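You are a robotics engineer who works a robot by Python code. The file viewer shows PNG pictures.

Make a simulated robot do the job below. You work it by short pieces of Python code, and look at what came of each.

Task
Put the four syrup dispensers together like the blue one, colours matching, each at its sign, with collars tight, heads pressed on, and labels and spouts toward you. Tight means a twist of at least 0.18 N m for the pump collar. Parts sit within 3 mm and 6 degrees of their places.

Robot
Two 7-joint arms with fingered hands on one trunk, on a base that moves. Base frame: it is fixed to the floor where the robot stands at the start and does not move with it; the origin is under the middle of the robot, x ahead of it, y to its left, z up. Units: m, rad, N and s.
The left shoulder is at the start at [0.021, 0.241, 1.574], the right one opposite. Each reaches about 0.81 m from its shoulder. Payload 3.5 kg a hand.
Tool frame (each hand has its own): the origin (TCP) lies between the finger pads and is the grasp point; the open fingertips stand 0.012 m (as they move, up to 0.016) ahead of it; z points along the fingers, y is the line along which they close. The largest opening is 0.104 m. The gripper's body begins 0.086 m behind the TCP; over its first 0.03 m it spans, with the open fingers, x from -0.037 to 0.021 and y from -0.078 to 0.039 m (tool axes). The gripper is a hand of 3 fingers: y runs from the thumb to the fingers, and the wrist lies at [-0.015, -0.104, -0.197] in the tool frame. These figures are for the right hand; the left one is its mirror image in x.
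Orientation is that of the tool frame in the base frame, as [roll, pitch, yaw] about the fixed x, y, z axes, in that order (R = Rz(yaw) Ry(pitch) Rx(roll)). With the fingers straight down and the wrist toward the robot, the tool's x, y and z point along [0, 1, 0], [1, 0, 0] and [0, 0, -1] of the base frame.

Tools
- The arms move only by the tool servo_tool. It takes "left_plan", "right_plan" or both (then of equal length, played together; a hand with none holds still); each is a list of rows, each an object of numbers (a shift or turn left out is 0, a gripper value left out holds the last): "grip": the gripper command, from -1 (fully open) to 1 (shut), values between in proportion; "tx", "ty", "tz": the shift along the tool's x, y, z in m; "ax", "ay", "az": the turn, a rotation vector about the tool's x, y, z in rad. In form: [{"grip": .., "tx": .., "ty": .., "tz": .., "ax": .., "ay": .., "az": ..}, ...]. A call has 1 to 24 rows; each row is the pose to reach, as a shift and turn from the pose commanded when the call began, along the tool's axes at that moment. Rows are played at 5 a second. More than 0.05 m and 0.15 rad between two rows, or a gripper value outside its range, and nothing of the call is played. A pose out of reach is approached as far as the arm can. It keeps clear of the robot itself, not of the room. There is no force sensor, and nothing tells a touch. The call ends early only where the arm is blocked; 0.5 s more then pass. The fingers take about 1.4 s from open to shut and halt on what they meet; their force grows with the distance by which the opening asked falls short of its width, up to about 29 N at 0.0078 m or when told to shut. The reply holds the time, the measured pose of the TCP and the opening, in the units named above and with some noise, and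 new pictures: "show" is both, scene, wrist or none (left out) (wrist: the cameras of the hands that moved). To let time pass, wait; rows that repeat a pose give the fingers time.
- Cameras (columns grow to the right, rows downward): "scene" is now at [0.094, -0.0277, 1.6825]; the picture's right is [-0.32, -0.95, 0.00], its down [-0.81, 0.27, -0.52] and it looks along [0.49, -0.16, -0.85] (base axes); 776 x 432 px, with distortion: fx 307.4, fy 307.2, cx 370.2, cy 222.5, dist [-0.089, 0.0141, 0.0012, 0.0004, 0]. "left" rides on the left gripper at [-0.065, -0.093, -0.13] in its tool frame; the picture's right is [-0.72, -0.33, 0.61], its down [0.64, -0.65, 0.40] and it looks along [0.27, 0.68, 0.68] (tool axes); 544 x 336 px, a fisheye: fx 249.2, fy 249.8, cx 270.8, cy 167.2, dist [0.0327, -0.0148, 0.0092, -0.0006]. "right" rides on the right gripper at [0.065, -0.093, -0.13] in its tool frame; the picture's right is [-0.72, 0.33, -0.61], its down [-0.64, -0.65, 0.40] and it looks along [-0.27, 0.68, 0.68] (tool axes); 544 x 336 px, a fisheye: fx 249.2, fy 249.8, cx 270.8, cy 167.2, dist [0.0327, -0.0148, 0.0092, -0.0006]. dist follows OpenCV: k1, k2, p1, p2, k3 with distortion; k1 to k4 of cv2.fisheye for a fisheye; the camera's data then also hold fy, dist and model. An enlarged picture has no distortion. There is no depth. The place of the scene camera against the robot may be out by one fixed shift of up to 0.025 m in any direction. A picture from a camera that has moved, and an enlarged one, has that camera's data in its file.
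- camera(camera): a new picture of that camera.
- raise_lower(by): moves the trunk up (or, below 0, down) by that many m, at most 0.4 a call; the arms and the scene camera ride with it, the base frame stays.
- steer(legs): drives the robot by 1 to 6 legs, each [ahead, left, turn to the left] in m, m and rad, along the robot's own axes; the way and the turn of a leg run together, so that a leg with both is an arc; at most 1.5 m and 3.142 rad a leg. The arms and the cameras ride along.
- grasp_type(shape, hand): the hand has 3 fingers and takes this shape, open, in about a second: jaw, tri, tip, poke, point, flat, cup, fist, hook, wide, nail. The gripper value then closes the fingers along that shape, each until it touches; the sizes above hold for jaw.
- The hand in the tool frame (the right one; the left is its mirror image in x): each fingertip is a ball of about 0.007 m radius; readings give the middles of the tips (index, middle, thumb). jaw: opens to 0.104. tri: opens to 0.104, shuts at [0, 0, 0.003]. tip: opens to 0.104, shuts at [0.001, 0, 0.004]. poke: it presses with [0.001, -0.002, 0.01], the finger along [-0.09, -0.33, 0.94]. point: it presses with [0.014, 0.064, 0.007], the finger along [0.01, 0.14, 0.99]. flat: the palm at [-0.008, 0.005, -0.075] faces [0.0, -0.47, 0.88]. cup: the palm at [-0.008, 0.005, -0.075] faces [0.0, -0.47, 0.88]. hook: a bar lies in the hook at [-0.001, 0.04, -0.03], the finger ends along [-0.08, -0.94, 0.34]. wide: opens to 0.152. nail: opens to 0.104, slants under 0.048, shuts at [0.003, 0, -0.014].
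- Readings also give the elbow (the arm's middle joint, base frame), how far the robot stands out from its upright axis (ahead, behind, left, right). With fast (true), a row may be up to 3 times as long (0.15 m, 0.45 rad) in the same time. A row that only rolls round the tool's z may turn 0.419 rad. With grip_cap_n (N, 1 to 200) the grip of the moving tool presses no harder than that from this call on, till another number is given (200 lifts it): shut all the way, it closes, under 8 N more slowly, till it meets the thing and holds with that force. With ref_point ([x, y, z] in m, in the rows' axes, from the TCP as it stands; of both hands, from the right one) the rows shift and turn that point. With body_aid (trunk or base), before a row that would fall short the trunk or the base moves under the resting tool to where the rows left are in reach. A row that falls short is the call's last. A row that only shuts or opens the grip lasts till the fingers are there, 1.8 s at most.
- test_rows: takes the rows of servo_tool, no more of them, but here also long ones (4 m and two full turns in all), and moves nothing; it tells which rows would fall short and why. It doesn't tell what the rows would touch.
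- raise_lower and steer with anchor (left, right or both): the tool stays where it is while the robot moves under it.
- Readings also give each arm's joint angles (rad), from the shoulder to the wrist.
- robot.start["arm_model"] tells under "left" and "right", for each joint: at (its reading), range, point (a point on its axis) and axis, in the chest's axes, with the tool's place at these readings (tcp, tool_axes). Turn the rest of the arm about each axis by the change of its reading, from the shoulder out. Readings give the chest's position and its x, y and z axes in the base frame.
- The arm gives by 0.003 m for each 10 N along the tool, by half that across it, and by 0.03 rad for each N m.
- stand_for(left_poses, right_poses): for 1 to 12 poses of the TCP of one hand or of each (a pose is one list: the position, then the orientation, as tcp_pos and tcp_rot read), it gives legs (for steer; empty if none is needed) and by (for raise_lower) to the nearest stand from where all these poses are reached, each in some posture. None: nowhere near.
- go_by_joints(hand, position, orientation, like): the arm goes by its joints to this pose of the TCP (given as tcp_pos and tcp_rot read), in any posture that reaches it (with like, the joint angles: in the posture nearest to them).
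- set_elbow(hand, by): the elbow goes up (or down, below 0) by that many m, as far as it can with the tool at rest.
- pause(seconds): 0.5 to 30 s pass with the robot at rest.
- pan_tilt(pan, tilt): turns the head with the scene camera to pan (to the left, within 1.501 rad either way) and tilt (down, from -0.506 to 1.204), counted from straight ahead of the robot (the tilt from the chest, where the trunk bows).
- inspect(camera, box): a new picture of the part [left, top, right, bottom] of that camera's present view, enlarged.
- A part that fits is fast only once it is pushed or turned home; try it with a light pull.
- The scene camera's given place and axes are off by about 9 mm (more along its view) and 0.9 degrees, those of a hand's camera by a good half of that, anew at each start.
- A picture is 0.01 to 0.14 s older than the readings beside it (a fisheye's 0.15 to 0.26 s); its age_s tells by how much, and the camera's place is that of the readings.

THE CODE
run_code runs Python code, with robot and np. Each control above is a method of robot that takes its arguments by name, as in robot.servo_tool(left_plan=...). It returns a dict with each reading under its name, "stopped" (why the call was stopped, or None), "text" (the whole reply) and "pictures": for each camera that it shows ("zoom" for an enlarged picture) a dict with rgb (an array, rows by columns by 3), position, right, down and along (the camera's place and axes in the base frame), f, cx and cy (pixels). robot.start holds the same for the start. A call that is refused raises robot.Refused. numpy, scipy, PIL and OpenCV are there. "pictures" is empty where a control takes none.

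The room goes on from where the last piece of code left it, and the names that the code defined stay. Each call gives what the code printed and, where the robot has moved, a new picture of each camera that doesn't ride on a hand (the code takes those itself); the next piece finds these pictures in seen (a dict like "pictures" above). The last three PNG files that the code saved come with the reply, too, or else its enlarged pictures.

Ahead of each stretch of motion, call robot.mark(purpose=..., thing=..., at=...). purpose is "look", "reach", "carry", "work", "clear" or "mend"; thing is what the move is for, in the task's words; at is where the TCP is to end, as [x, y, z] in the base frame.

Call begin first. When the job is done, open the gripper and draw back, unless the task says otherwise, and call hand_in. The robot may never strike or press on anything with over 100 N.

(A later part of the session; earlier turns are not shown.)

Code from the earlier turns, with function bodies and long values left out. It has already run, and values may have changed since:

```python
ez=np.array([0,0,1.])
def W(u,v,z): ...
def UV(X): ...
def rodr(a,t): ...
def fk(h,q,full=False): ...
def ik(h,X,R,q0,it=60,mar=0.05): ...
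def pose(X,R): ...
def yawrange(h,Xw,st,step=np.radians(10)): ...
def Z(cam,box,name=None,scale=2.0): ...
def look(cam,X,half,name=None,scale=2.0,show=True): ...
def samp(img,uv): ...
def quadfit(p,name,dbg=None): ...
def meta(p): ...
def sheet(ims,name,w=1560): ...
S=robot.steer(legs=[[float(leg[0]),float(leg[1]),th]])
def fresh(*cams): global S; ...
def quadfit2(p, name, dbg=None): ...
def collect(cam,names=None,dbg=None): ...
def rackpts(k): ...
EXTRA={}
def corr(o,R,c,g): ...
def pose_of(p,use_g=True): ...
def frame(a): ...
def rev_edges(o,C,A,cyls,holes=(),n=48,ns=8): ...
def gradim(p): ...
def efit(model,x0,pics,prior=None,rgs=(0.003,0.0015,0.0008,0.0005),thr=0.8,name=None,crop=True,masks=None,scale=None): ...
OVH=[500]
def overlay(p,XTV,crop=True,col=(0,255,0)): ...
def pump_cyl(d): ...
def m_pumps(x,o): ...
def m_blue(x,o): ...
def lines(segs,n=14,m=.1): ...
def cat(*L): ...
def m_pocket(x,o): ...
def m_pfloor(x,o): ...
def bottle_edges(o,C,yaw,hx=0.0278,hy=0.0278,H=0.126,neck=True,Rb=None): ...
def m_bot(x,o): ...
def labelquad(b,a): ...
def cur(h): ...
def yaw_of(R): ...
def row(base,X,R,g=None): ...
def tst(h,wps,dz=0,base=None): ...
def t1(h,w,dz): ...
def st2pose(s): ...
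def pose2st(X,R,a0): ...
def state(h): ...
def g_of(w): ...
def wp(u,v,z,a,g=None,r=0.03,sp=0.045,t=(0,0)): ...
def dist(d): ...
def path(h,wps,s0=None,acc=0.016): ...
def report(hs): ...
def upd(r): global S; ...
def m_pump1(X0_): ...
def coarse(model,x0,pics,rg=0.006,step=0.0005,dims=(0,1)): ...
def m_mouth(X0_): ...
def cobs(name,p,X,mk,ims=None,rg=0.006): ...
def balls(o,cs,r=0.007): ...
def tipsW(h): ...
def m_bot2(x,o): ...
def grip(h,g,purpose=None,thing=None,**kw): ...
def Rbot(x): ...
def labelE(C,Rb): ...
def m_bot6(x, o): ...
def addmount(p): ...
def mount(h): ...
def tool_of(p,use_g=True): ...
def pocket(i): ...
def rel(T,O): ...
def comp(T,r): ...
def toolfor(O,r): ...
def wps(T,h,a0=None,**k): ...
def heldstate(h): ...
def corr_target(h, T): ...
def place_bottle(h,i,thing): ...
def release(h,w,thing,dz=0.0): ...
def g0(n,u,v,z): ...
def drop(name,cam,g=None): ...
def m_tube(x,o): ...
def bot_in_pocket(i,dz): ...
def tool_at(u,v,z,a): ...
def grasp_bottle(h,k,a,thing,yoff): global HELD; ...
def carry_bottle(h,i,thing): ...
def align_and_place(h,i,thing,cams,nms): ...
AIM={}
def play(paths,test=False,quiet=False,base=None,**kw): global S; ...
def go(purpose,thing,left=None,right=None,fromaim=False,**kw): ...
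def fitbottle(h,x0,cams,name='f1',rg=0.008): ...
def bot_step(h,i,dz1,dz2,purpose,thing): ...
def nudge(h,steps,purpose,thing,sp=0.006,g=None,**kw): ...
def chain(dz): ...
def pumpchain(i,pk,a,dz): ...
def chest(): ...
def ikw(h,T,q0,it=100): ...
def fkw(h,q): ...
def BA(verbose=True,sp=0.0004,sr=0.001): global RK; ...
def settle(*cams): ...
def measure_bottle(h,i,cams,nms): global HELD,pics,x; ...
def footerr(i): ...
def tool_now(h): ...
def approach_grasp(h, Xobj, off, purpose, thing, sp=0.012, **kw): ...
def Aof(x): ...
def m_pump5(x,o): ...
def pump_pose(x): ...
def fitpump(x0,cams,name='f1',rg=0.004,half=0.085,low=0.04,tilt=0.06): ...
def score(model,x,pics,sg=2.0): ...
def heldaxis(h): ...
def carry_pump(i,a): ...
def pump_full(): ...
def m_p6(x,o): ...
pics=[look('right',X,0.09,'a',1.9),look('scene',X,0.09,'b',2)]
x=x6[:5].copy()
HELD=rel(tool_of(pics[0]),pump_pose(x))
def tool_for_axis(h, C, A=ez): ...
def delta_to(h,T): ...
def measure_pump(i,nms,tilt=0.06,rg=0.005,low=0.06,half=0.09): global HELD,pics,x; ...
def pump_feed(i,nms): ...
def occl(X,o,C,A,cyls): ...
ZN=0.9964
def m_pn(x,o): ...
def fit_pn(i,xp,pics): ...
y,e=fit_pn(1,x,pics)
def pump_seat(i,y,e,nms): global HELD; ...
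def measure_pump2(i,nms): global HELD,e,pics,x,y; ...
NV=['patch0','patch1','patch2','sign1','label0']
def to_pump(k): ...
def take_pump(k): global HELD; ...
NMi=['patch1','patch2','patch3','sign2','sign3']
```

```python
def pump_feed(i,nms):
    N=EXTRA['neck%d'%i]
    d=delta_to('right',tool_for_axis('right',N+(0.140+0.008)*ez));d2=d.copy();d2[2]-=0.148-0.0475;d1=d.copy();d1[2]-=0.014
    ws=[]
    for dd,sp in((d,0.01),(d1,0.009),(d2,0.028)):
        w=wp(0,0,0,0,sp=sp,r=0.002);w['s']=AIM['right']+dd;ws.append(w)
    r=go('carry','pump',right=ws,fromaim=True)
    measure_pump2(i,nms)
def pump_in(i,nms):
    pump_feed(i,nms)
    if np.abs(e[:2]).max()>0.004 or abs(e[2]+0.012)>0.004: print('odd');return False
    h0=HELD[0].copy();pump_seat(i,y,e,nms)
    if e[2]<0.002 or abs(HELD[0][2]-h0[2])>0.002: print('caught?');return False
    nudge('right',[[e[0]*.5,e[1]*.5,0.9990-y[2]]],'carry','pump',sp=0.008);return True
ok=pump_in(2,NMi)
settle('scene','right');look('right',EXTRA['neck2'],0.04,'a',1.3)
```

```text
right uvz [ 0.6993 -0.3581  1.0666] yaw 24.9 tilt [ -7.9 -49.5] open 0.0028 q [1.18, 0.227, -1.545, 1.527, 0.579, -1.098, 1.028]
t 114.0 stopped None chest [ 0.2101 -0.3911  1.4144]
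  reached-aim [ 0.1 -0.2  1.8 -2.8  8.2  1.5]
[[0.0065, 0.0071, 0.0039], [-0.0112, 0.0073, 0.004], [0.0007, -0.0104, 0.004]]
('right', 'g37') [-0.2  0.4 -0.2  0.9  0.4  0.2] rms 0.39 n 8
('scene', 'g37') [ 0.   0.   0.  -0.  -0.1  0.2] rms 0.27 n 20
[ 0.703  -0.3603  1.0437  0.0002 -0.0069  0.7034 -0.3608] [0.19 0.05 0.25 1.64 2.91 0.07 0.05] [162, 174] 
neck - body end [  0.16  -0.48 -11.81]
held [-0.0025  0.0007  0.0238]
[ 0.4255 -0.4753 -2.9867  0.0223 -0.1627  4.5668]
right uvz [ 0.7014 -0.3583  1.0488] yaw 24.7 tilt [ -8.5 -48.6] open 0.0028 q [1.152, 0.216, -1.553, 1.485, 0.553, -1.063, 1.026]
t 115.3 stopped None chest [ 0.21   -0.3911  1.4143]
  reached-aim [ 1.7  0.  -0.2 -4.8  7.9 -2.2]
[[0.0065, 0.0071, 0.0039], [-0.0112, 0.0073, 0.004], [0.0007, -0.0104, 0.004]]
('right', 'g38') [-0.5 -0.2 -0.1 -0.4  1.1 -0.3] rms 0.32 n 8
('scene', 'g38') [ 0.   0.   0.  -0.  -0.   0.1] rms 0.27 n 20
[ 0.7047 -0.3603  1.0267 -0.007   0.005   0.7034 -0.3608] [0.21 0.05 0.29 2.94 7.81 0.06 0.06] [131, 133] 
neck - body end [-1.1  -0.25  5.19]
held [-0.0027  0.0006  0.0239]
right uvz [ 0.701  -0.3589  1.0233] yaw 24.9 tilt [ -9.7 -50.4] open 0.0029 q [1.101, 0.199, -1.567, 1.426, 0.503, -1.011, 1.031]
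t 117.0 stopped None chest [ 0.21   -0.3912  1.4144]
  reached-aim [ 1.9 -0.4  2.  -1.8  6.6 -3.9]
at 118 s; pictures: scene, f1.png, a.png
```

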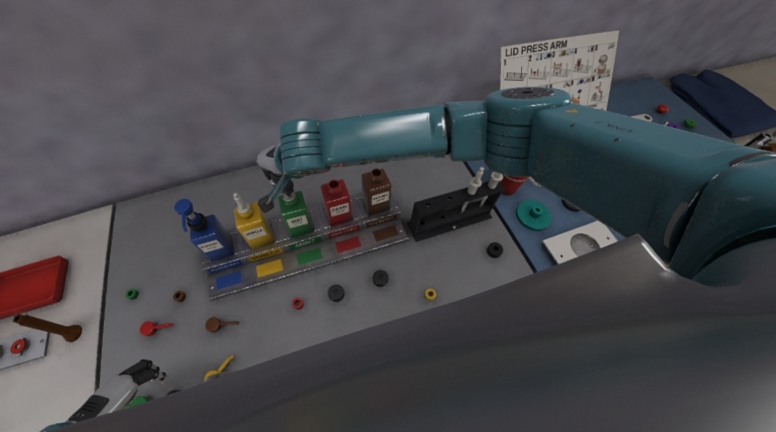

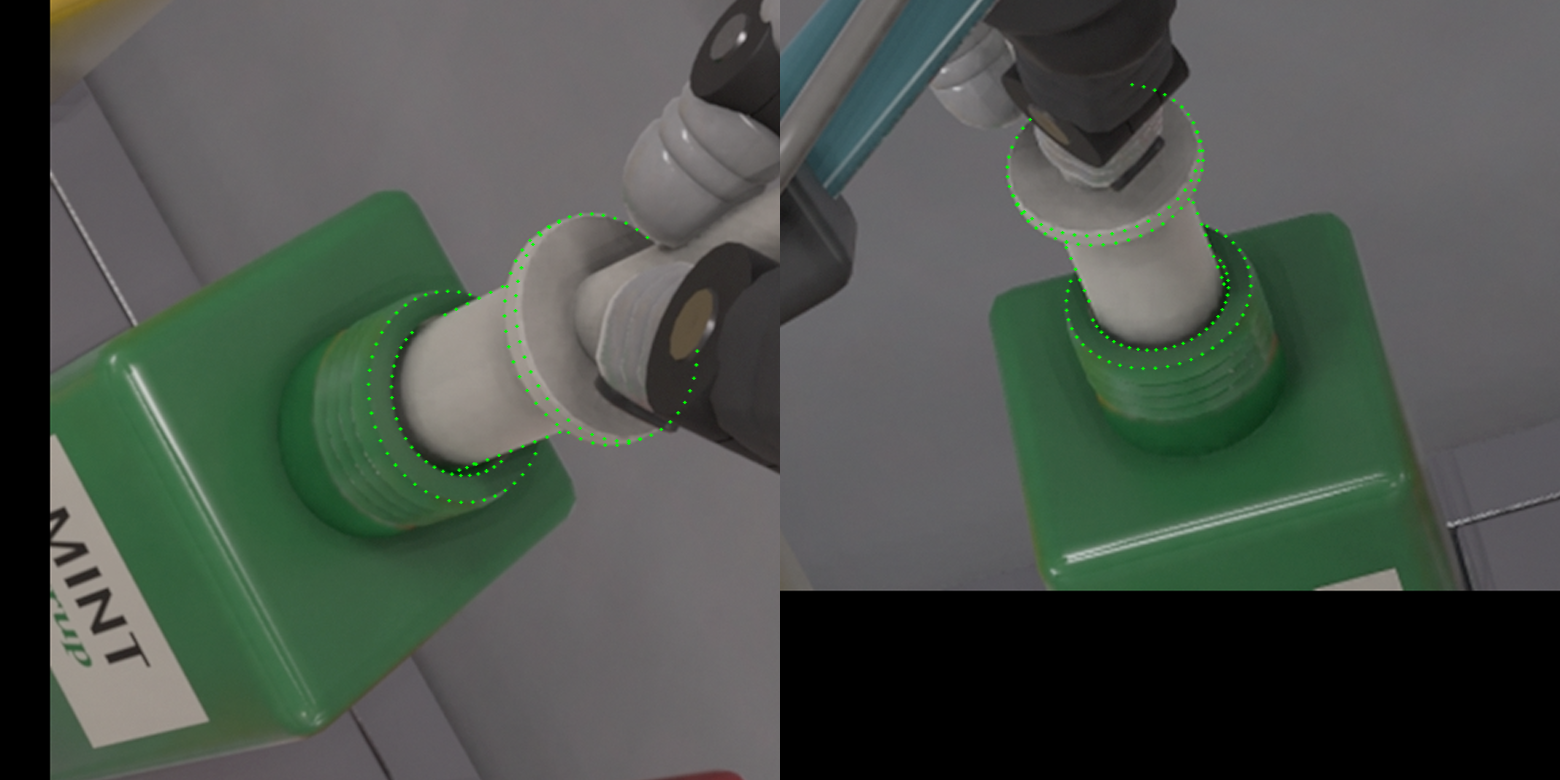

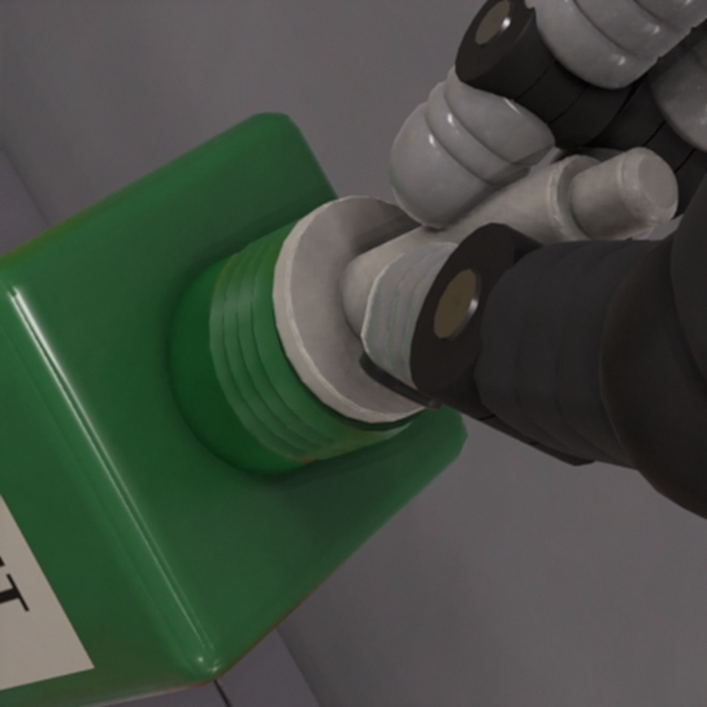

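```python
print(t1('right',[(0.70,-0.36,1.085,25)]+pumpchain(2,3,15,0)+pumpchain(3,4,0,0)+[(0.519,-0.5045,0.95,60),(0.519,-0.5045,0.852,60),(0.519,-0.5045,1.0,60),(0.703,-0.459,1.06,75),(0.703,-0.459,0.99,75),(0.703,-0.459,0.99,-30)],0))
release('right',0.04,'pump')
to_pump(2);take_pump(2)
r=carry_pump(3,15);OVH[0]=780
NMi=['patch2','patch3','patch4','sign2','sign3']
measure_pump(3,NMi,tilt=0.10,rg=0.006)
```

```text
every row is in reach
right uvz [ 0.701  -0.3588  1.0235] yaw 24.9 tilt [ -7.9 -49.5] open 0.0383 q [1.101, 0.199, -1.567, 1.428, 0.503, -1.011, 1.031]
t 119.1 stopped None chest [ 0.21   -0.3912  1.4144]
right uvz [ 0.6103 -0.7566  1.0542] yaw 0.1 tilt [-4.   1.6] open 0.0381 q [0.972, 1.368, -1.463, 2.049, 0.606, -0.782, 1.08]
t 122.5 stopped None chest [ 0.2103 -0.3901  1.4141]
  reached-aim [-2.7 -0.   2.2  1.2 -4.   1.6]
[ 0.0002 -0.0003]
('right', 'g40') [-0.2  0.1 -0.   0.   0.3  0.6] rms 0.39 n 13
shift [  2.1675  -0.1156 -39.5814]
right uvz [ 0.6151 -0.7553  1.0139] yaw 0.1 tilt [-4.   1.6] open 0.0381 q [0.949, 1.293, -1.548, 1.946, 0.482, -0.71, 1.176]
t 124.3 stopped None chest [ 0.2102 -0.3914  1.4144]
  reached-aim [-0.   1.3  1.5  1.2 -4.   1.6]
right uvz [ 0.6149 -0.7555  1.0144] yaw 0.1 tilt [-4.   1.6] open 0.0006 q [0.949, 1.295, -1.546, 1.948, 0.483, -0.71, 1.175]
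t 126.2 stopped None chest [ 0.2101 -0.3914  1.4144]
[[0.0057, 0.0076, 0.0036], [-0.0104, 0.0119, 0.0044], [0.0002, -0.0077, 0.0025]]
right uvz [ 0.7035 -0.4582  1.1746] yaw 14.7 tilt [4.7 1.8] open 0.0 q [1.354, 0.513, -1.415, 1.815, 0.829, -1.316, 1.061]
t 129.9 stopped None chest [ 0.2102 -0.3913  1.4148]
  reached-aim [ 0.6 -1.2 -0.4 -5.6  4.7  1.8]
[[0.0049, 0.0048, 0.003], [-0.0119, 0.0127, 0.0041], [-0.0006, -0.0054, 0.0023]] 0.0007
('right', 'g41') [ 0.3 -0.1  0.4 -0.4 -0.9  0.1] rms 0.59 n 8
('scene', 'g41') [ 0.1  0.  -0.1  0.2 -0.1 -0.2] rms 0.21 n 20
pump [ 0.707  -0.4615  1.1522] tilt [17.7 51.1] sd [0.27 0.09 0.33 0.89 1.8 ] [182, 187]
tube end - neck [-3.4 -0.1 16.3] body end - neck [  1.9  -1.9 120.7] flange - neck [  3.7  -2.5 156.1]
at 130 s; pictures: scene, f1.png
```

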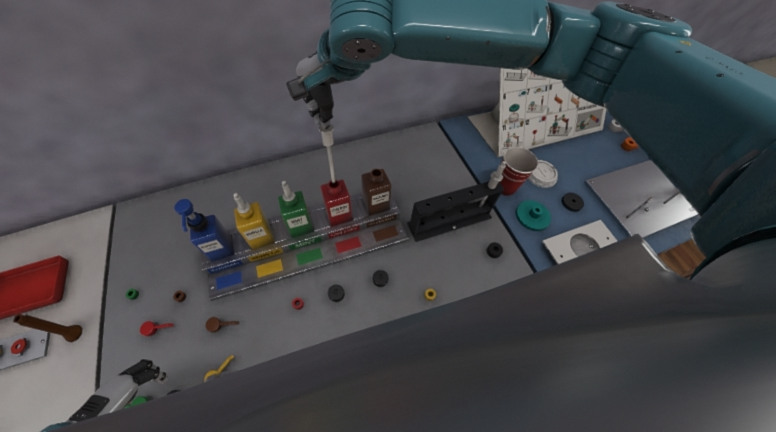

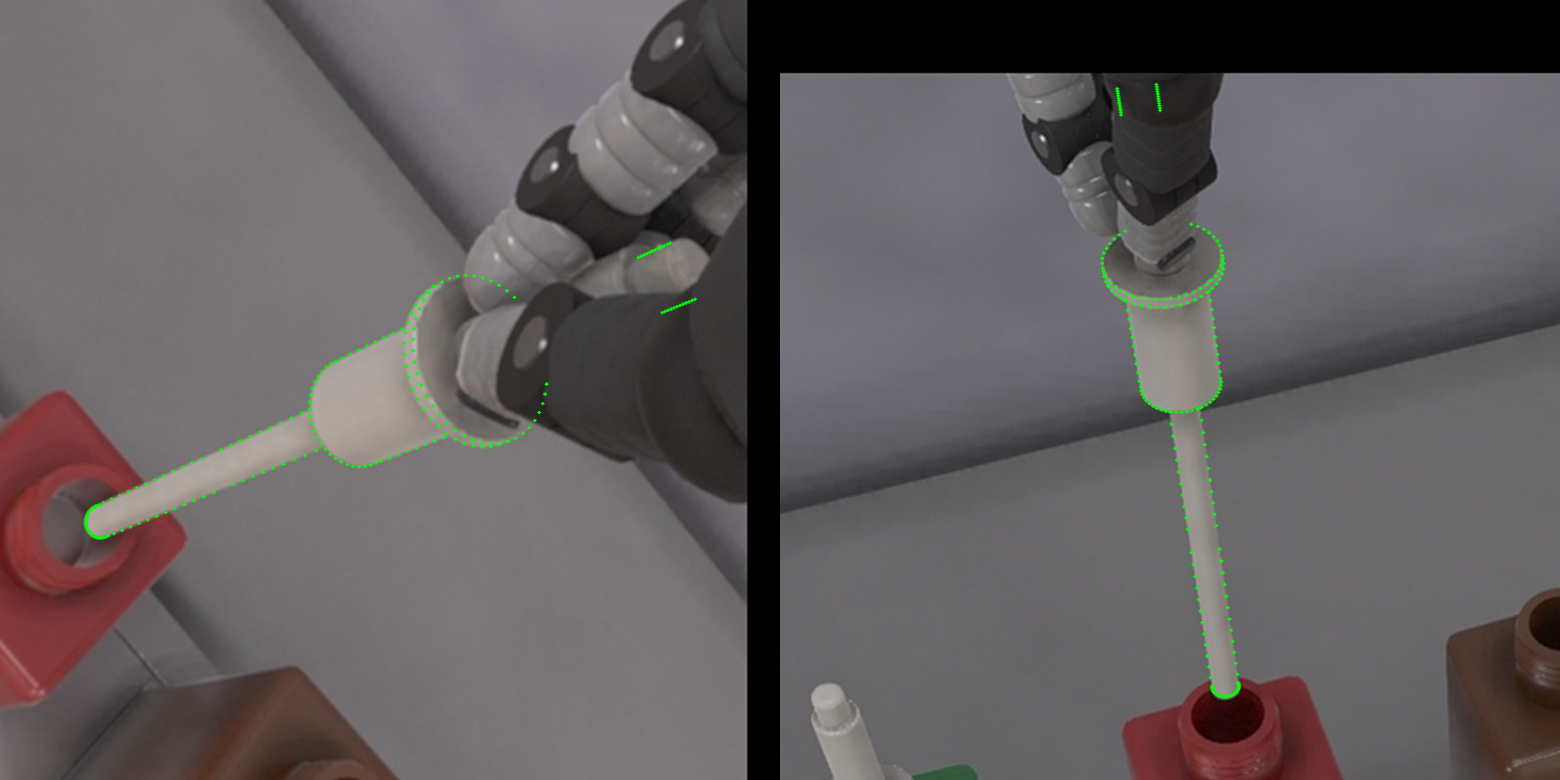

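```python
ok=pump_in(3,NMi)
settle('scene','right');look('right',EXTRA['neck3'],0.04,'a',1.3)
```

```text
right uvz [ 0.6971 -0.4545  1.0652] yaw 14.7 tilt [-14.4 -47.8] open 0.0007 q [1.162, 0.48, -1.539, 1.738, 0.527, -1.162, 1.168]
t 132.3 stopped None chest [ 0.2104 -0.3892  1.4143]
  reached-aim [-0.8 -0.4 -0.9 -6.1  3.2  3.3]
[[0.0049, 0.0048, 0.003], [-0.0119, 0.0127, 0.0041], [-0.0006, -0.0054, 0.0023]]
('right', 'g42') [-0.1 -0.4  0.1 -0.8  0.2  0.1] rms 0.40 n 8
('scene', 'g42') [-0.   0.   0.  -0.1 -0.1  0.4] rms 0.27 n 20
[ 0.7032 -0.4577  1.0439  0.0001 -0.0037  0.7031 -0.4589] [0.23 0.08 0.3  1.87 3.04 0.06 0.05] [167, 175] 
neck - body end [ -0.25  -1.12 -12.02]
held [-0.0047  0.0039  0.023 ]
[-0.104  -1.1134 -2.985   0.0197 -0.0745  2.4875]
right uvz [ 0.6988 -0.4556  1.051 ] yaw 14.7 tilt [-15.6 -47.1] open 0.0007 q [1.131, 0.476, -1.548, 1.709, 0.494, -1.127, 1.169]
t 133.8 stopped None chest [ 0.2104 -0.3893  1.4143]
  reached-aim [ 1.  -0.4  0.9 -5.1  2.1  1.5]
[[0.0049, 0.0048, 0.003], [-0.0119, 0.0127, 0.0041], [-0.0006, -0.0054, 0.0023]]
('right', 'g43') [-0.1  0.7  0.2  1.6  0.1 -0.2] rms 0.49 n 8
('scene', 'g43') [-0.   0.   0.  -0.2 -0.1  0.4] rms 0.27 n 20
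[ 0.7041 -0.4601  1.0274  0.0098  0.0058  0.703  -0.4588] [0.29 0.11 0.41 3.61 9.03 0.06 0.06] [117, 126] 
neck - body end [-0.89  0.95  4.53]
held [-0.0051  0.0042  0.0224]
right uvz [ 0.6962 -0.454   1.022 ] yaw 14.7 tilt [-14.3 -47.8] open 0.0007 q [1.101, 0.457, -1.587, 1.651, 0.449, -1.073, 1.199]
t 135.4 stopped None chest [ 0.2099 -0.3909  1.413 ]
  reached-aim [-1.2  0.8  0.3 -5.2  3.4  0.8]
at 136 s; pictures: scene, f1.png, a.png
```

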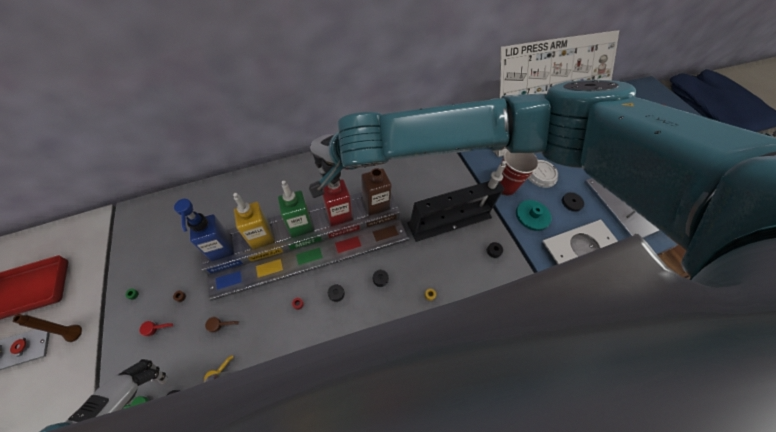

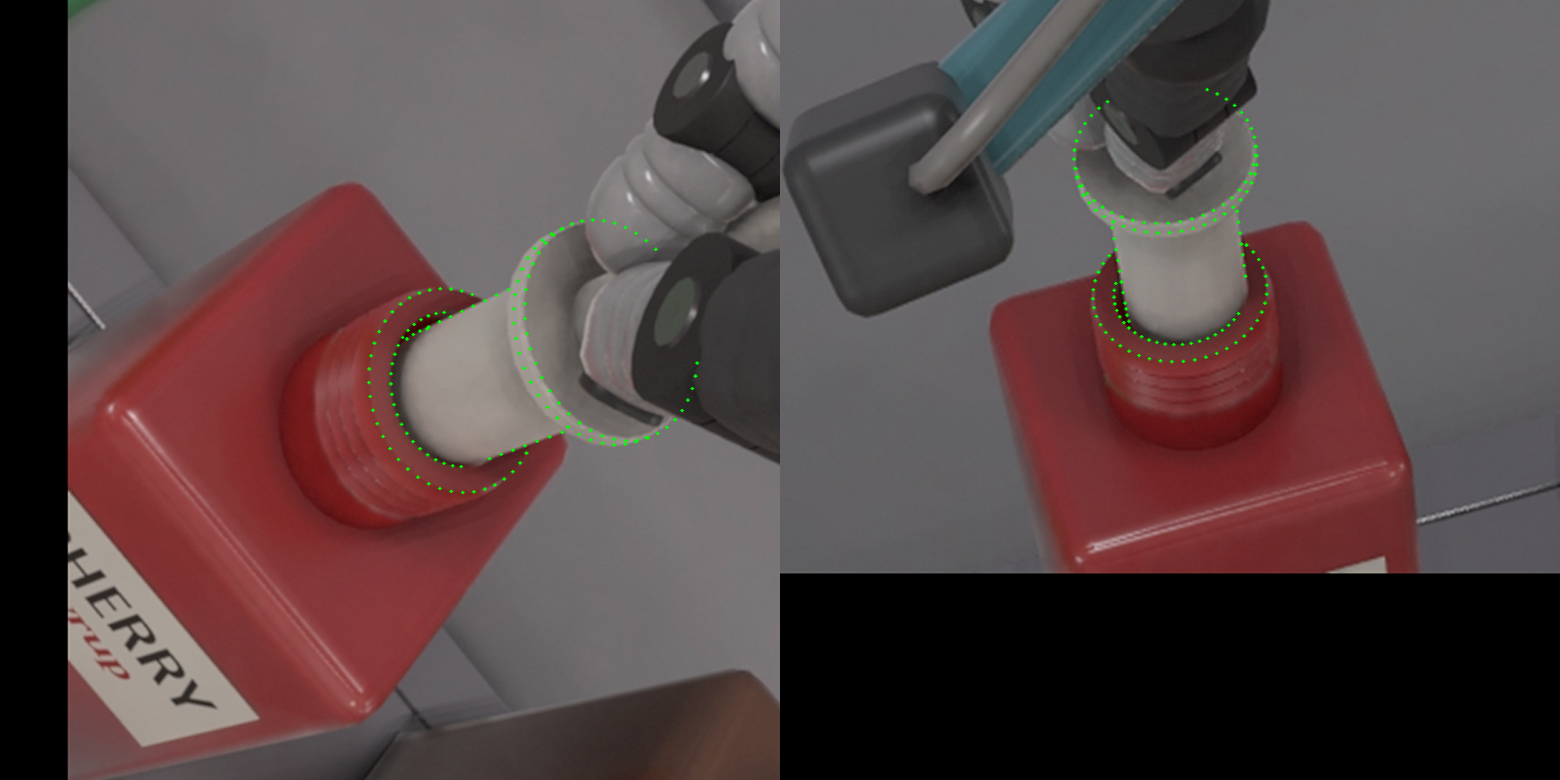

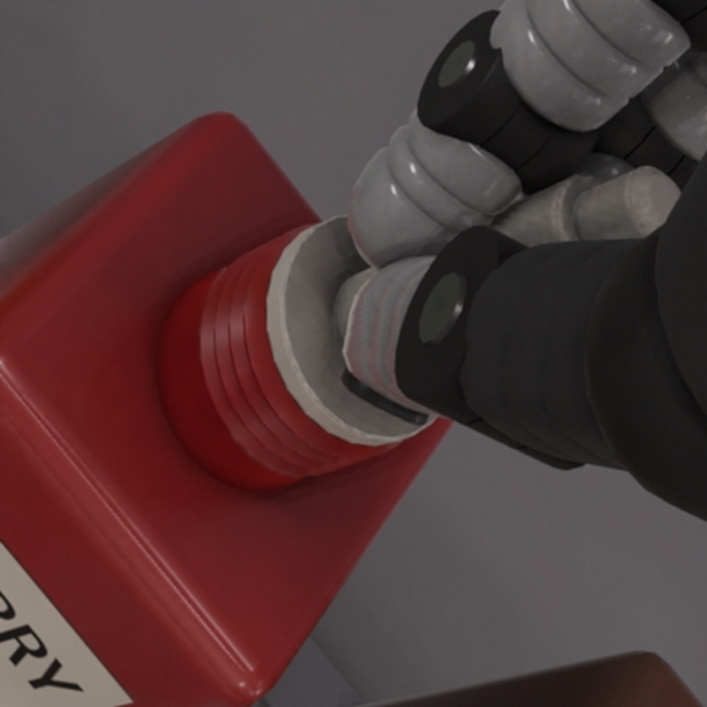

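```python
def to_pump(k,ag=0):
    s_=state('right');p0=UV(EXTRA['pump%d'%k]);a=np.degrees(s_[3])
    r=go('reach','pump',right=[wp(s_[0],s_[1],1.085,a,r=0.025,sp=0.025,t=s_[4:]*0.5),wp(p0[0],p0[1]+0.001,1.085,ag,r=0.02),wp(p0[0],p0[1]+0.001,1.052,ag,sp=0.014)])
    settle('scene','right');collect('right',['patch2','patch3','patch4','sign3','sign4'])
    print(cobs('pump%d'%k,look('right',EXTRA['pump%d'%k],0.055),EXTRA['pump%d'%k],m_pump1,None,0.003))
    BA(0);return r
def take_pump(k):
    global HELD
    approach_grasp('right',EXTRA['pump%d'%k],[-0.001,0.0,0.023],'reach','pump')
    grip('right',1,grip_cap_n=8)
    HELD=(np.array([-0.002,0,0.023]),cur('right')[1].T)
print(t1('right',[(0.70,-0.455,1.085,15),(0.613,-0.813,1.06,-20),(0.613,-0.813,1.014,-20),(0.613,-0.813,1.195,-20),(0.703,-0.557,1.195,0),(0.703,-0.557,1.02,0),(0.703,-0.557,1.08,0),(0.519,-0.5045,0.95,30),(0.519,-0.5045,0.852,30),(0.519,-0.5045,1.0,60),(0.703,-0.459,1.06,75),(0.703,-0.459,0.99,75),(0.703,-0.459,0.99,-30)],0))
release('right',0.04,'pump')
to_pump(3,-20);take_pump(3)
r=carry_pump(4,0);OVH[0]=780
NMi=['patch2','patch3','patch4','sign4','sign3']
measure_pump(4,NMi,tilt=0.10,rg=0.006)
```

```text
every row is in reach
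right uvz [ 0.6963 -0.4541  1.0222] yaw 14.8 tilt [-13.8 -49.7] open 0.0409 q [1.101, 0.457, -1.587, 1.653, 0.449, -1.073, 1.201]
t 137.4 stopped None chest [ 0.2099 -0.3909  1.413 ]
right uvz [ 0.6145 -0.8122  1.0524] yaw -19.8 tilt [-7.3  3.3] open 0.0415 q [1.023, 1.384, -1.52, 1.991, 0.546, -0.915, 1.379]
t 140.7 stopped None chest [ 0.21   -0.3912  1.4142]
  reached-aim [ 1.7  0.1  0.4  3.3 -7.3  3.3]
[ 0.0013 -0.0011]
('right', 'g45') [-0.6  0.2 -0.4  0.5  1.  -0.2] rms 0.61 n 1
shift [ -1.4318   0.1819 -37.7471]
right uvz [ 0.6106 -0.8133  1.0141] yaw -19.9 tilt [-6.8  1.8] open 0.0415 q [0.942, 1.333, -1.541, 1.918, 0.438, -0.853, 1.463]
t 142.4 stopped None chest [ 0.21   -0.3912  1.4142]
  reached-aim [-0.8 -1.3 -0.2  2.3 -6.8  1.8]
right uvz [ 0.6108 -0.8135  1.0142] yaw -19.9 tilt [-6.8  1.8] open 0.006 q [0.944, 1.333, -1.541, 1.916, 0.438, -0.853, 1.463]
t 144.3 stopped None chest [ 0.2102 -0.3912  1.4142]
[[0.0058, 0.009, 0.0045], [-0.011, 0.0069, 0.0041], [-0.0003, -0.0159, 0.0035]]
right uvz [ 0.7067 -0.5573  1.1757] yaw 0.2 tilt [5.  2.6] open 0.0021 q [1.344, 0.738, -1.389, 1.92, 0.815, -1.379, 1.185]
t 147.8 stopped None chest [ 0.2089 -0.3912  1.4125]
  reached-aim [ 3.  -2.   0.7  4.2  5.   2.6]
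[[0.0065, 0.0068, 0.0045], [-0.0105, 0.0049, 0.003], [-0.0007, -0.0125, 0.0028]] 0.0021
('right', 'g46') [ 0.3 -0.1 -0.1 -0.5 -0.9 -0.7] rms 0.63 n 12
('scene', 'g46') [ 0.1  0.  -0.1  0.1 -0.  -0. ] rms 0.18 n 20
pump [ 0.7047 -0.5593  1.1512] tilt [-22.1  27.6] sd [0.2  0.12 0.26 0.94 1.44] [185, 208]
tube end - neck [-2.8 -5.1 15. ] body end - neck [  0.1  -2.8 119.4] flange - neck [  1.   -2.  154.9]
at 148 s; pictures: scene, f1.png
```

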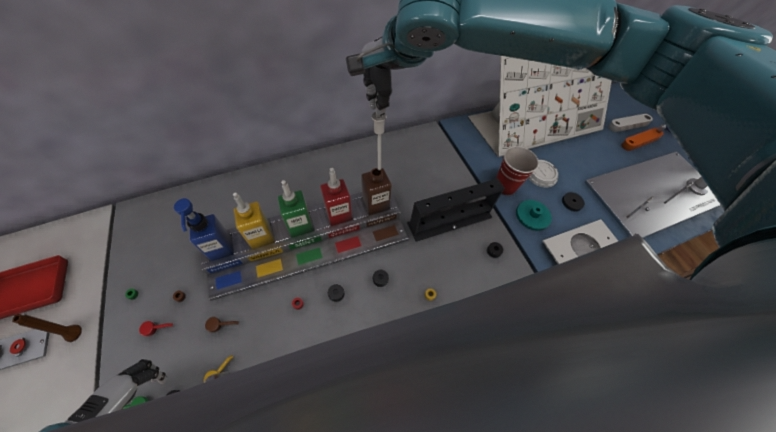

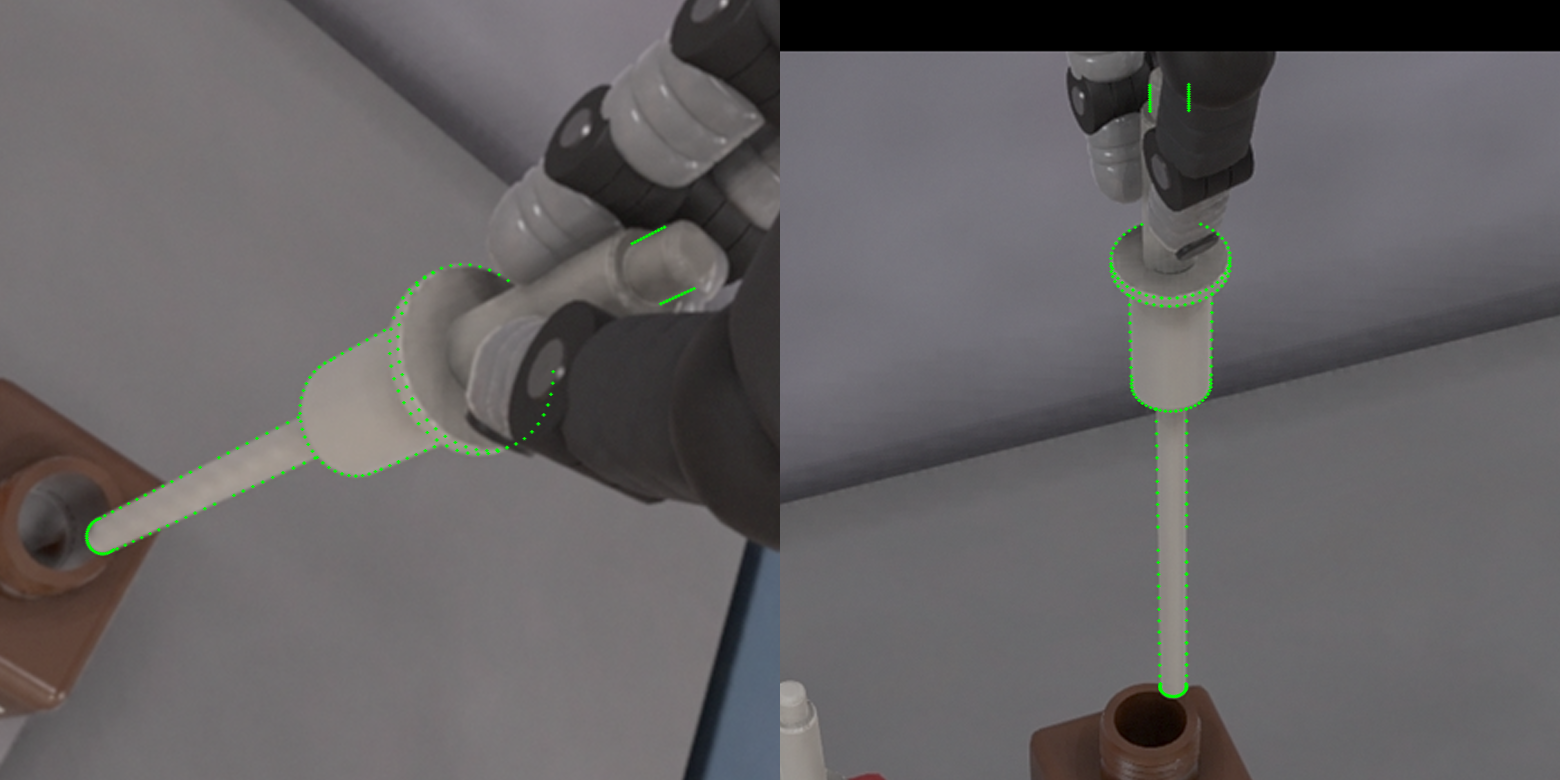

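```python
ok=pump_in(4,NMi)
settle('scene','right');look('right',EXTRA['neck4'],0.04,'a',1.3)
```

```text
right uvz [ 0.7044 -0.5543  1.0693] yaw 0.0 tilt [ 26.  -26.6] open 0.0021 q [1.134, 0.712, -1.485, 1.824, 0.546, -1.171, 1.288]
t 150.0 stopped None chest [ 0.2097 -0.3897  1.4142]
  reached-aim [ 2.4 -0.4  1.6  0.8  3.9  1. ]
[[0.0065, 0.0068, 0.0045], [-0.0105, 0.0049, 0.003], [-0.0007, -0.0125, 0.0028]]
('right', 'g47') [-0.5 -0.3  0.8 -0.3  0.9  0.2] rms 0.66 n 12
('scene', 'g47') [ 0.1 -0.  -0.1  0.1 -0.  -0.1] rms 0.22 n 20
[ 0.7036 -0.5556  1.0448 -0.0073 -0.004   0.7037 -0.5572] [0.17 0.1  0.26 2.05 2.59 0.06 0.05] [159, 178] 
neck - body end [ -0.1   -1.29 -12.91]
held [-0.003  -0.0016  0.0247]
[ 0.0643 -1.5871 -2.9901 -0.1001  4.8634  2.686 ]
right uvz [ 0.7053 -0.5555  1.053 ] yaw 0.2 tilt [ 26.1 -26.5] open 0.0021 q [1.101, 0.707, -1.492, 1.792, 0.511, -1.138, 1.293]
t 151.6 stopped None chest [ 0.2096 -0.3896  1.4142]
  reached-aim [ 3.3 -0.1  2.2  2.9 -0.9 -1.6]
[[0.0065, 0.0068, 0.0045], [-0.0105, 0.0049, 0.003], [-0.0007, -0.0125, 0.0028]]
('right', 'g48') [-0.2 -1.   0.5 -1.7  0.4 -0.3] rms 0.68 n 12
('scene', 'g48') [ 0.1 -0.  -0.1 -0.1 -0.   0.2] rms 0.26 n 20
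[ 0.7047 -0.558   1.0267 -0.0075 -0.008   0.7039 -0.557 ] [0.22 0.12 0.33 4.29 7.45 0.07 0.06] [128, 131] 
neck - body end [-1.12  1.33  5.19]
held [-0.0034 -0.001   0.0254]
right uvz [ 0.7039 -0.5555  1.0257] yaw 0.2 tilt [ 27.1 -26.5] open 0.0021 q [1.049, 0.686, -1.503, 1.738, 0.456, -1.089, 1.309]
t 153.2 stopped None chest [ 0.2097 -0.3897  1.4142]
  reached-aim [ 2.4 -0.7  2.6  3.9  0.1 -1.6]
at 154 s; pictures: scene, f1.png, a.png
```

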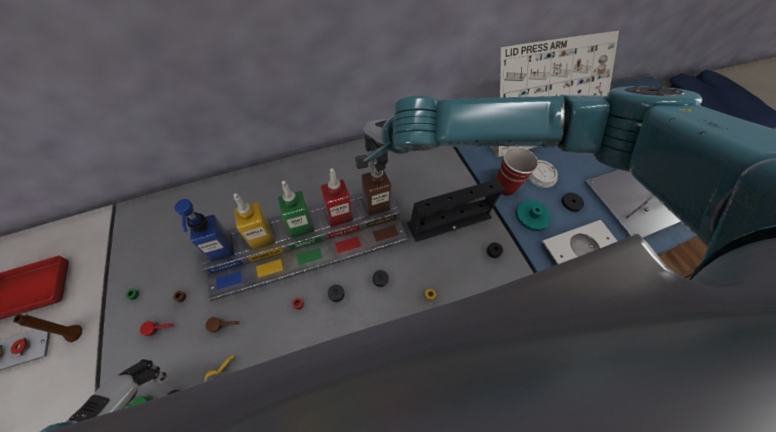

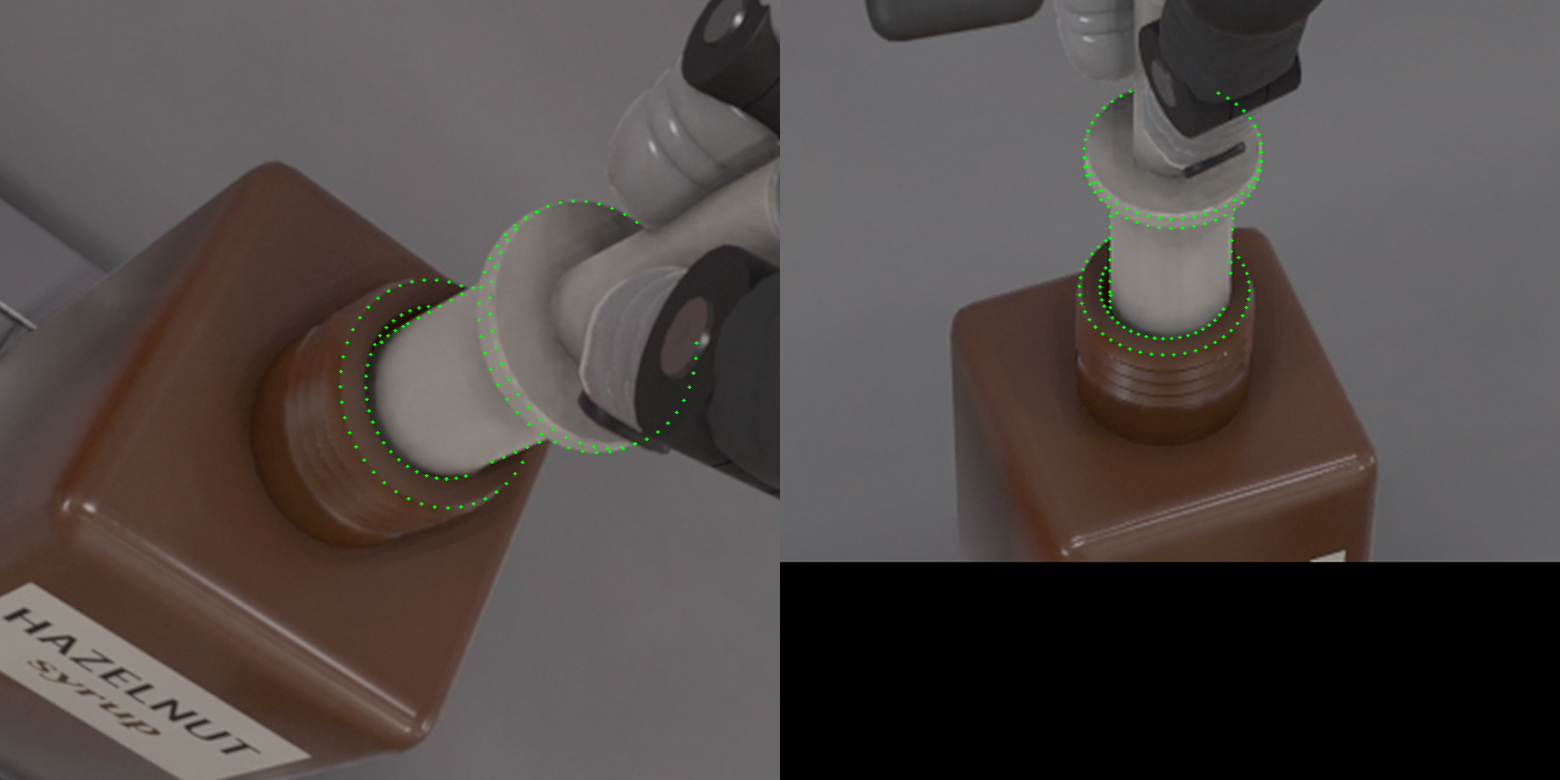

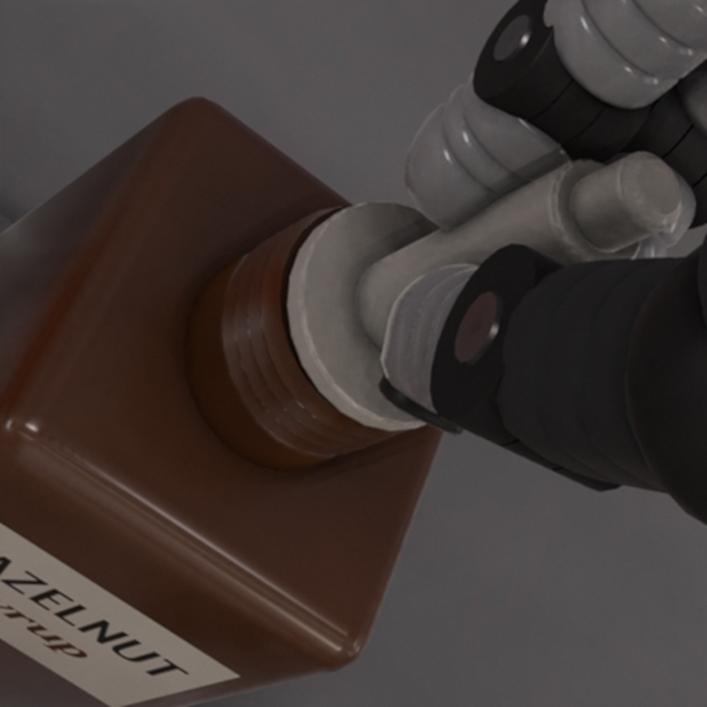

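```python
import re
def yr(h,pre,u,v,z,a0,dz):
    out=[]
    for sg_ in(-1,1):
        w=[(p[0],p[1],p[2]+dz,p[3]) for p in pre]+[(u,v,z+dz,a0)];n0=len(w)
        w+=[(u,v,z+dz,a0+sg_*10*k) for k in range(1,17)]
        t=tst(h,w);m=re.search(r'\(row (\d+): ([^;]*)',t)
        out.append((w[int(m.group(1))-2][3] if int(m.group(1))>n0 else None,m.group(2)[:22]) if m else (w[-1][3],''))
    return out
for dz in(0,0.06,0.10):
    print('dz',dz)
    for nme,v,a0 in[('H',-0.557,0),('C',-0.459,20),('M',-0.361,30)]: print(' right',nme,yr('right',[],0.7035,v,1.0,a0,dz))
    for nme,v,a0 in[('V',-0.263,-10),('M',-0.361,-20),('C',-0.459,-30),('H',-0.557,-40)]: print(' left',nme,yr('left',[(0.42,-0.05,1.05,-20)],0.7035,v,1.0 if nme in'VM' else 1.04,a0,dz))
```

```text
dz 0
 right H [(-120, 'the arm is stretched'), (120, 'the arm is stretched')]
 right C [(-90, 'joint 2 at its end (1 '), (110, 'the arm is stretched')]
 right M [(-50, 'joint 2 at its end (1 '), (100, 'the arm is stretched')]
 left V [(-120, 'the arm is stretched'), (110, 'the arm is stretched')]
 left M [(-110, 'the arm is stretched'), (80, 'joint 2 at its end (1 ')]
 left C [(-100, 'the arm is stretched'), (0, 'the arm would meet the')]
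 left H [(None, 'the arm would meet the'), (None, 'the arm would meet the')]
dz 0.06
 right H [(-130, 'the arm is stretched'), (140, 'the arm is stretched')]
 right C [(-100, 'joint 2 at its end (1 '), (130, 'the arm is stretched')]
 right M [(-60, 'joint 2 at its end (1 '), (110, 'the arm is stretched')]
 left V [(None, 'joint 4 at its end (1 '), (None, 'joint 4 at its end (1 ')]
 left M [(None, 'joint 4 at its end (1 '), (None, 'joint 4 at its end (1 ')]
 left C [(None, 'joint 4 at its end (1 '), (None, 'joint 4 at its end (1 ')]
 left H [(None, 'joint 4 at its end (1 '), (None, 'joint 4 at its end (1 ')]
dz 0.1
 right H [(-140, 'joint 6 at its end (1 '), (150, 'the arm is stretched')]
 right C [(-110, 'joint 2 at its end (1 '), (130, 'the arm is stretched')]
 right M [(-70, 'joint 2 at its end (1 '), (120, 'the arm is stretched')]
 left V [(None, 'joint 4 at its end (1 '), (None, 'joint 4 at its end (1 ')]
 left M [(None, 'joint 4 at its end (1 '), (None, 'joint 4 at its end (1 ')]
 left C [(None, 'joint 4 at its end (1 '), (None, 'joint 4 at its end (1 ')]
 left H [(None, 'joint 4 at its end (1 '), (None, 'joint 4 at its end (1 ')]
at 154 s; pictures: scene
```

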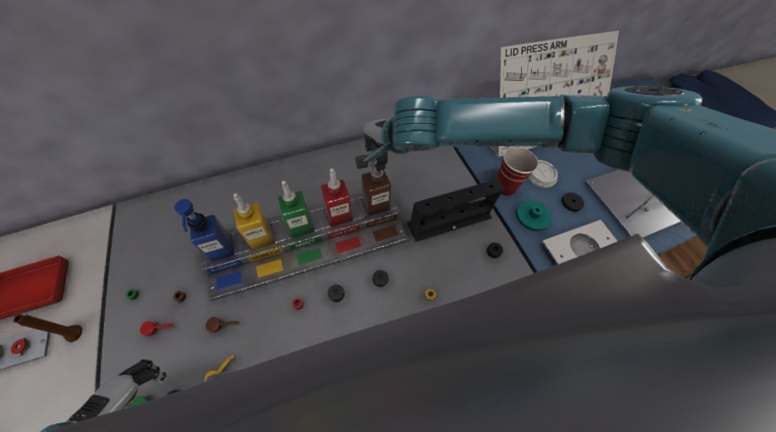

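```python
release('right',0.045,'pump')
s_=state('right')
r=go('reach','pump collar',right=[wp(s_[0],s_[1],1.085,0,r=0.025,sp=0.025),wp(0.50,-0.785,1.02,0,r=0.06,g=g_of(0.06)),wp(0.496,-0.7954,0.89,0,sp=0.03)])
settle('scene','right','left');collect('right');collect('scene',['patch3','patch4','sign4']);BA(0)
COL=(0.0180,0.018,0.00675);RING=(0.012,0.013,0.0065)
def m_col(x,o): return rev_edges(o,W(*x[:3]),Aof(x),[(0.0174,-0.001,0,'t'),(0.0180,-0.0175,-0.001,'bs')],holes=[(0.00675,0)])
def m_ring(x,o): return rev_edges(o,W(*x[:3]),Aof(x),[(0.012,-0.013,0,'tbs')],holes=[(0.0065,0)])
def fit_table(model,uvz,cams,half=0.035,name='f1',rg=0.005):
    pics=[look(c,W(*uvz),half) for c in cams];pics=[p for p in pics if p is not None]
    x=coarse(model,[*uvz,0,0],pics,rg,0.0005);x=efit(model,x,pics,prior=[.003,.003,.0003,.001,.001],rgs=(0.001,0.0006,0.0004),name=name);print('part',x[:3],efit.n);return x,pics
OVH[0]=520
x,pics=fit_table(m_col,(0.496,-0.7954,0.8583),['right','scene']);print(S['right_fingertips'])
```

```text
right uvz [ 0.7038 -0.5556  1.0259] yaw 0.3 tilt [ 27.1 -27.5] open 0.0427 q [1.051, 0.686, -1.503, 1.74, 0.456, -1.089, 1.309]
t 155.3 stopped None chest [ 0.2096 -0.3896  1.4142]
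right uvz [ 0.4951 -0.7938  0.8868] yaw -0.2 tilt [1.  3.6] open 0.0613 q [0.579, 1.297, -1.688, 1.789, -0.398, -0.527, 1.948]
t 158.8 stopped None chest [ 0.2097 -0.3896  1.4145]
  reached-aim [-0.9  1.6 -3.2 -2.8  1.   3.6]
('scene', 'g50') [ 0.   0.  -0.   0.1 -0.  -0.2] rms 0.22 n 12
part [ 0.4961 -0.7945  0.8586] [66, 107]
[[0.006, 0.0369, 0.0029], [-0.0107, 0.0368, 0.004], [0.0003, -0.0387, 0.0034]]
at 159 s; pictures: scene, f1.png
```

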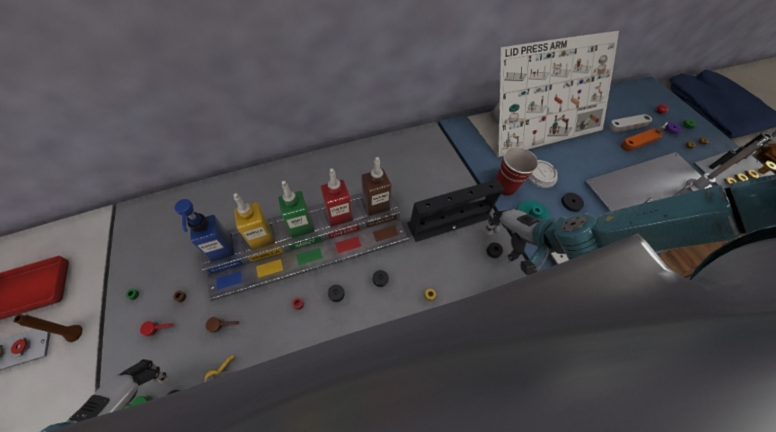

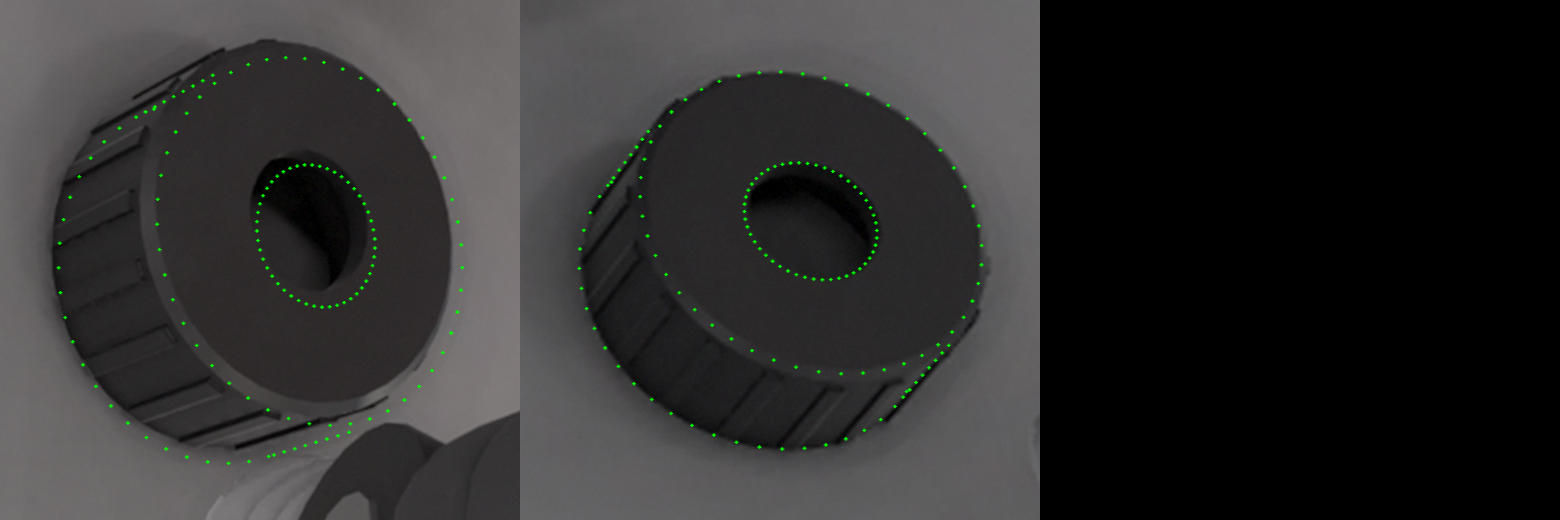

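```python
def fit_table(model,uvz,h,half=0.035,name='f1',rg=0.005):
    pics=[look(h,W(*uvz),half)]
    x=coarse(model,[*uvz,0,0],pics,rg,0.0005);x=efit(model,x,pics,prior=[.003,.003,.001,.002,.002],rgs=(0.001,0.0006,0.0004),name=name);print('part',x[:3],efit.n);return x,pics
x,pics=fit_table(m_col,(0.496,-0.7945,0.8585),'right',name='f2')
approach_grasp('right',W(*x[:3]),[-0.0015,0.0,-0.0035],'reach','pump collar',sp=0.01)
grip('right',1,grip_cap_n=12)
HELD=(np.array([-0.0015,0,-0.0035]),cur('right')[1].T)
def carry_over(h,i,a,z,thing,zmid=1.10):
    s_=state(h);n=UV(EXTRA['neck%d'%i]);T=tool_at(0,0,0,a);d=UV(T[1]@HELD[0]);a0=np.degrees(s_[3]);e=n-d
    return go('carry',thing,**{h:[wp(s_[0],s_[1],s_[2]+0.06,a0,sp=0.03,r=0.03),wp(s_[0]+(e[0]-s_[0])*.25,s_[1]+(e[1]-s_[1])*.25,zmid-0.02,a0+(a-a0)*.4,r=0.08),wp(e[0],e[1],zmid,a,r=0.015),wp(e[0],e[1],z-d[2],a,sp=0.012)]})
r=carry_over('right',4,90,1.073,'pump collar',1.105)
settle('scene','right');print(S['right_fingertips'])
x0=heldaxis('right');print(x0)
look('right',W(*x0[:3])-0.02*ez,0.05,'a',1.8);look('scene',W(*x0[:3])-0.02*ez,0.05,'b',1.5)
```

```text
part [ 0.497  -0.7932  0.8585] [107]
shift [  1.7565   1.1987 -32.0077]
right uvz [ 0.4962 -0.7922  0.8547] yaw -0.2 tilt [1.  3.6] open 0.0613 q [0.515, 1.203, -1.655, 1.658, -0.482, -0.506, 2.026]
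t 160.5 stopped None chest [ 0.2096 -0.3896  1.4144]
  reached-aim [-1.6  2.  -3.3 -2.8  1.   3.6]
right uvz [ 0.4962 -0.7923  0.8549] yaw -0.2 tilt [1.  3.6] open 0.0288 q [0.517, 1.204, -1.656, 1.66, -0.48, -0.506, 2.025]
t 162.2 stopped None chest [ 0.2096 -0.3896  1.4144]
[[0.0059, 0.0184, 0.004], [-0.0109, 0.0195, 0.0041], [-0.0002, -0.0244, 0.0029]]
right uvz [ 0.7039 -0.5593  1.0696] yaw 89.7 tilt [ 2.6 -0. ] open 0.0269 q [1.246, 0.621, -1.477, 1.189, 1.967, -1.068, -1.22]
t 166.0 stopped None chest [ 0.2102 -0.3912  1.4144]
  reached-aim [ 1.6 -2.   0.1 -4.4  2.6 -0. ]
[[0.0077, 0.0175, 0.004], [-0.0111, 0.0197, 0.0037], [0.0006, -0.0236, 0.0033]]
[ 0.7037 -0.557   1.0736  0.0072 -0.0017]
at 167 s; pictures: scene, f2.png, a.png, b.png
```

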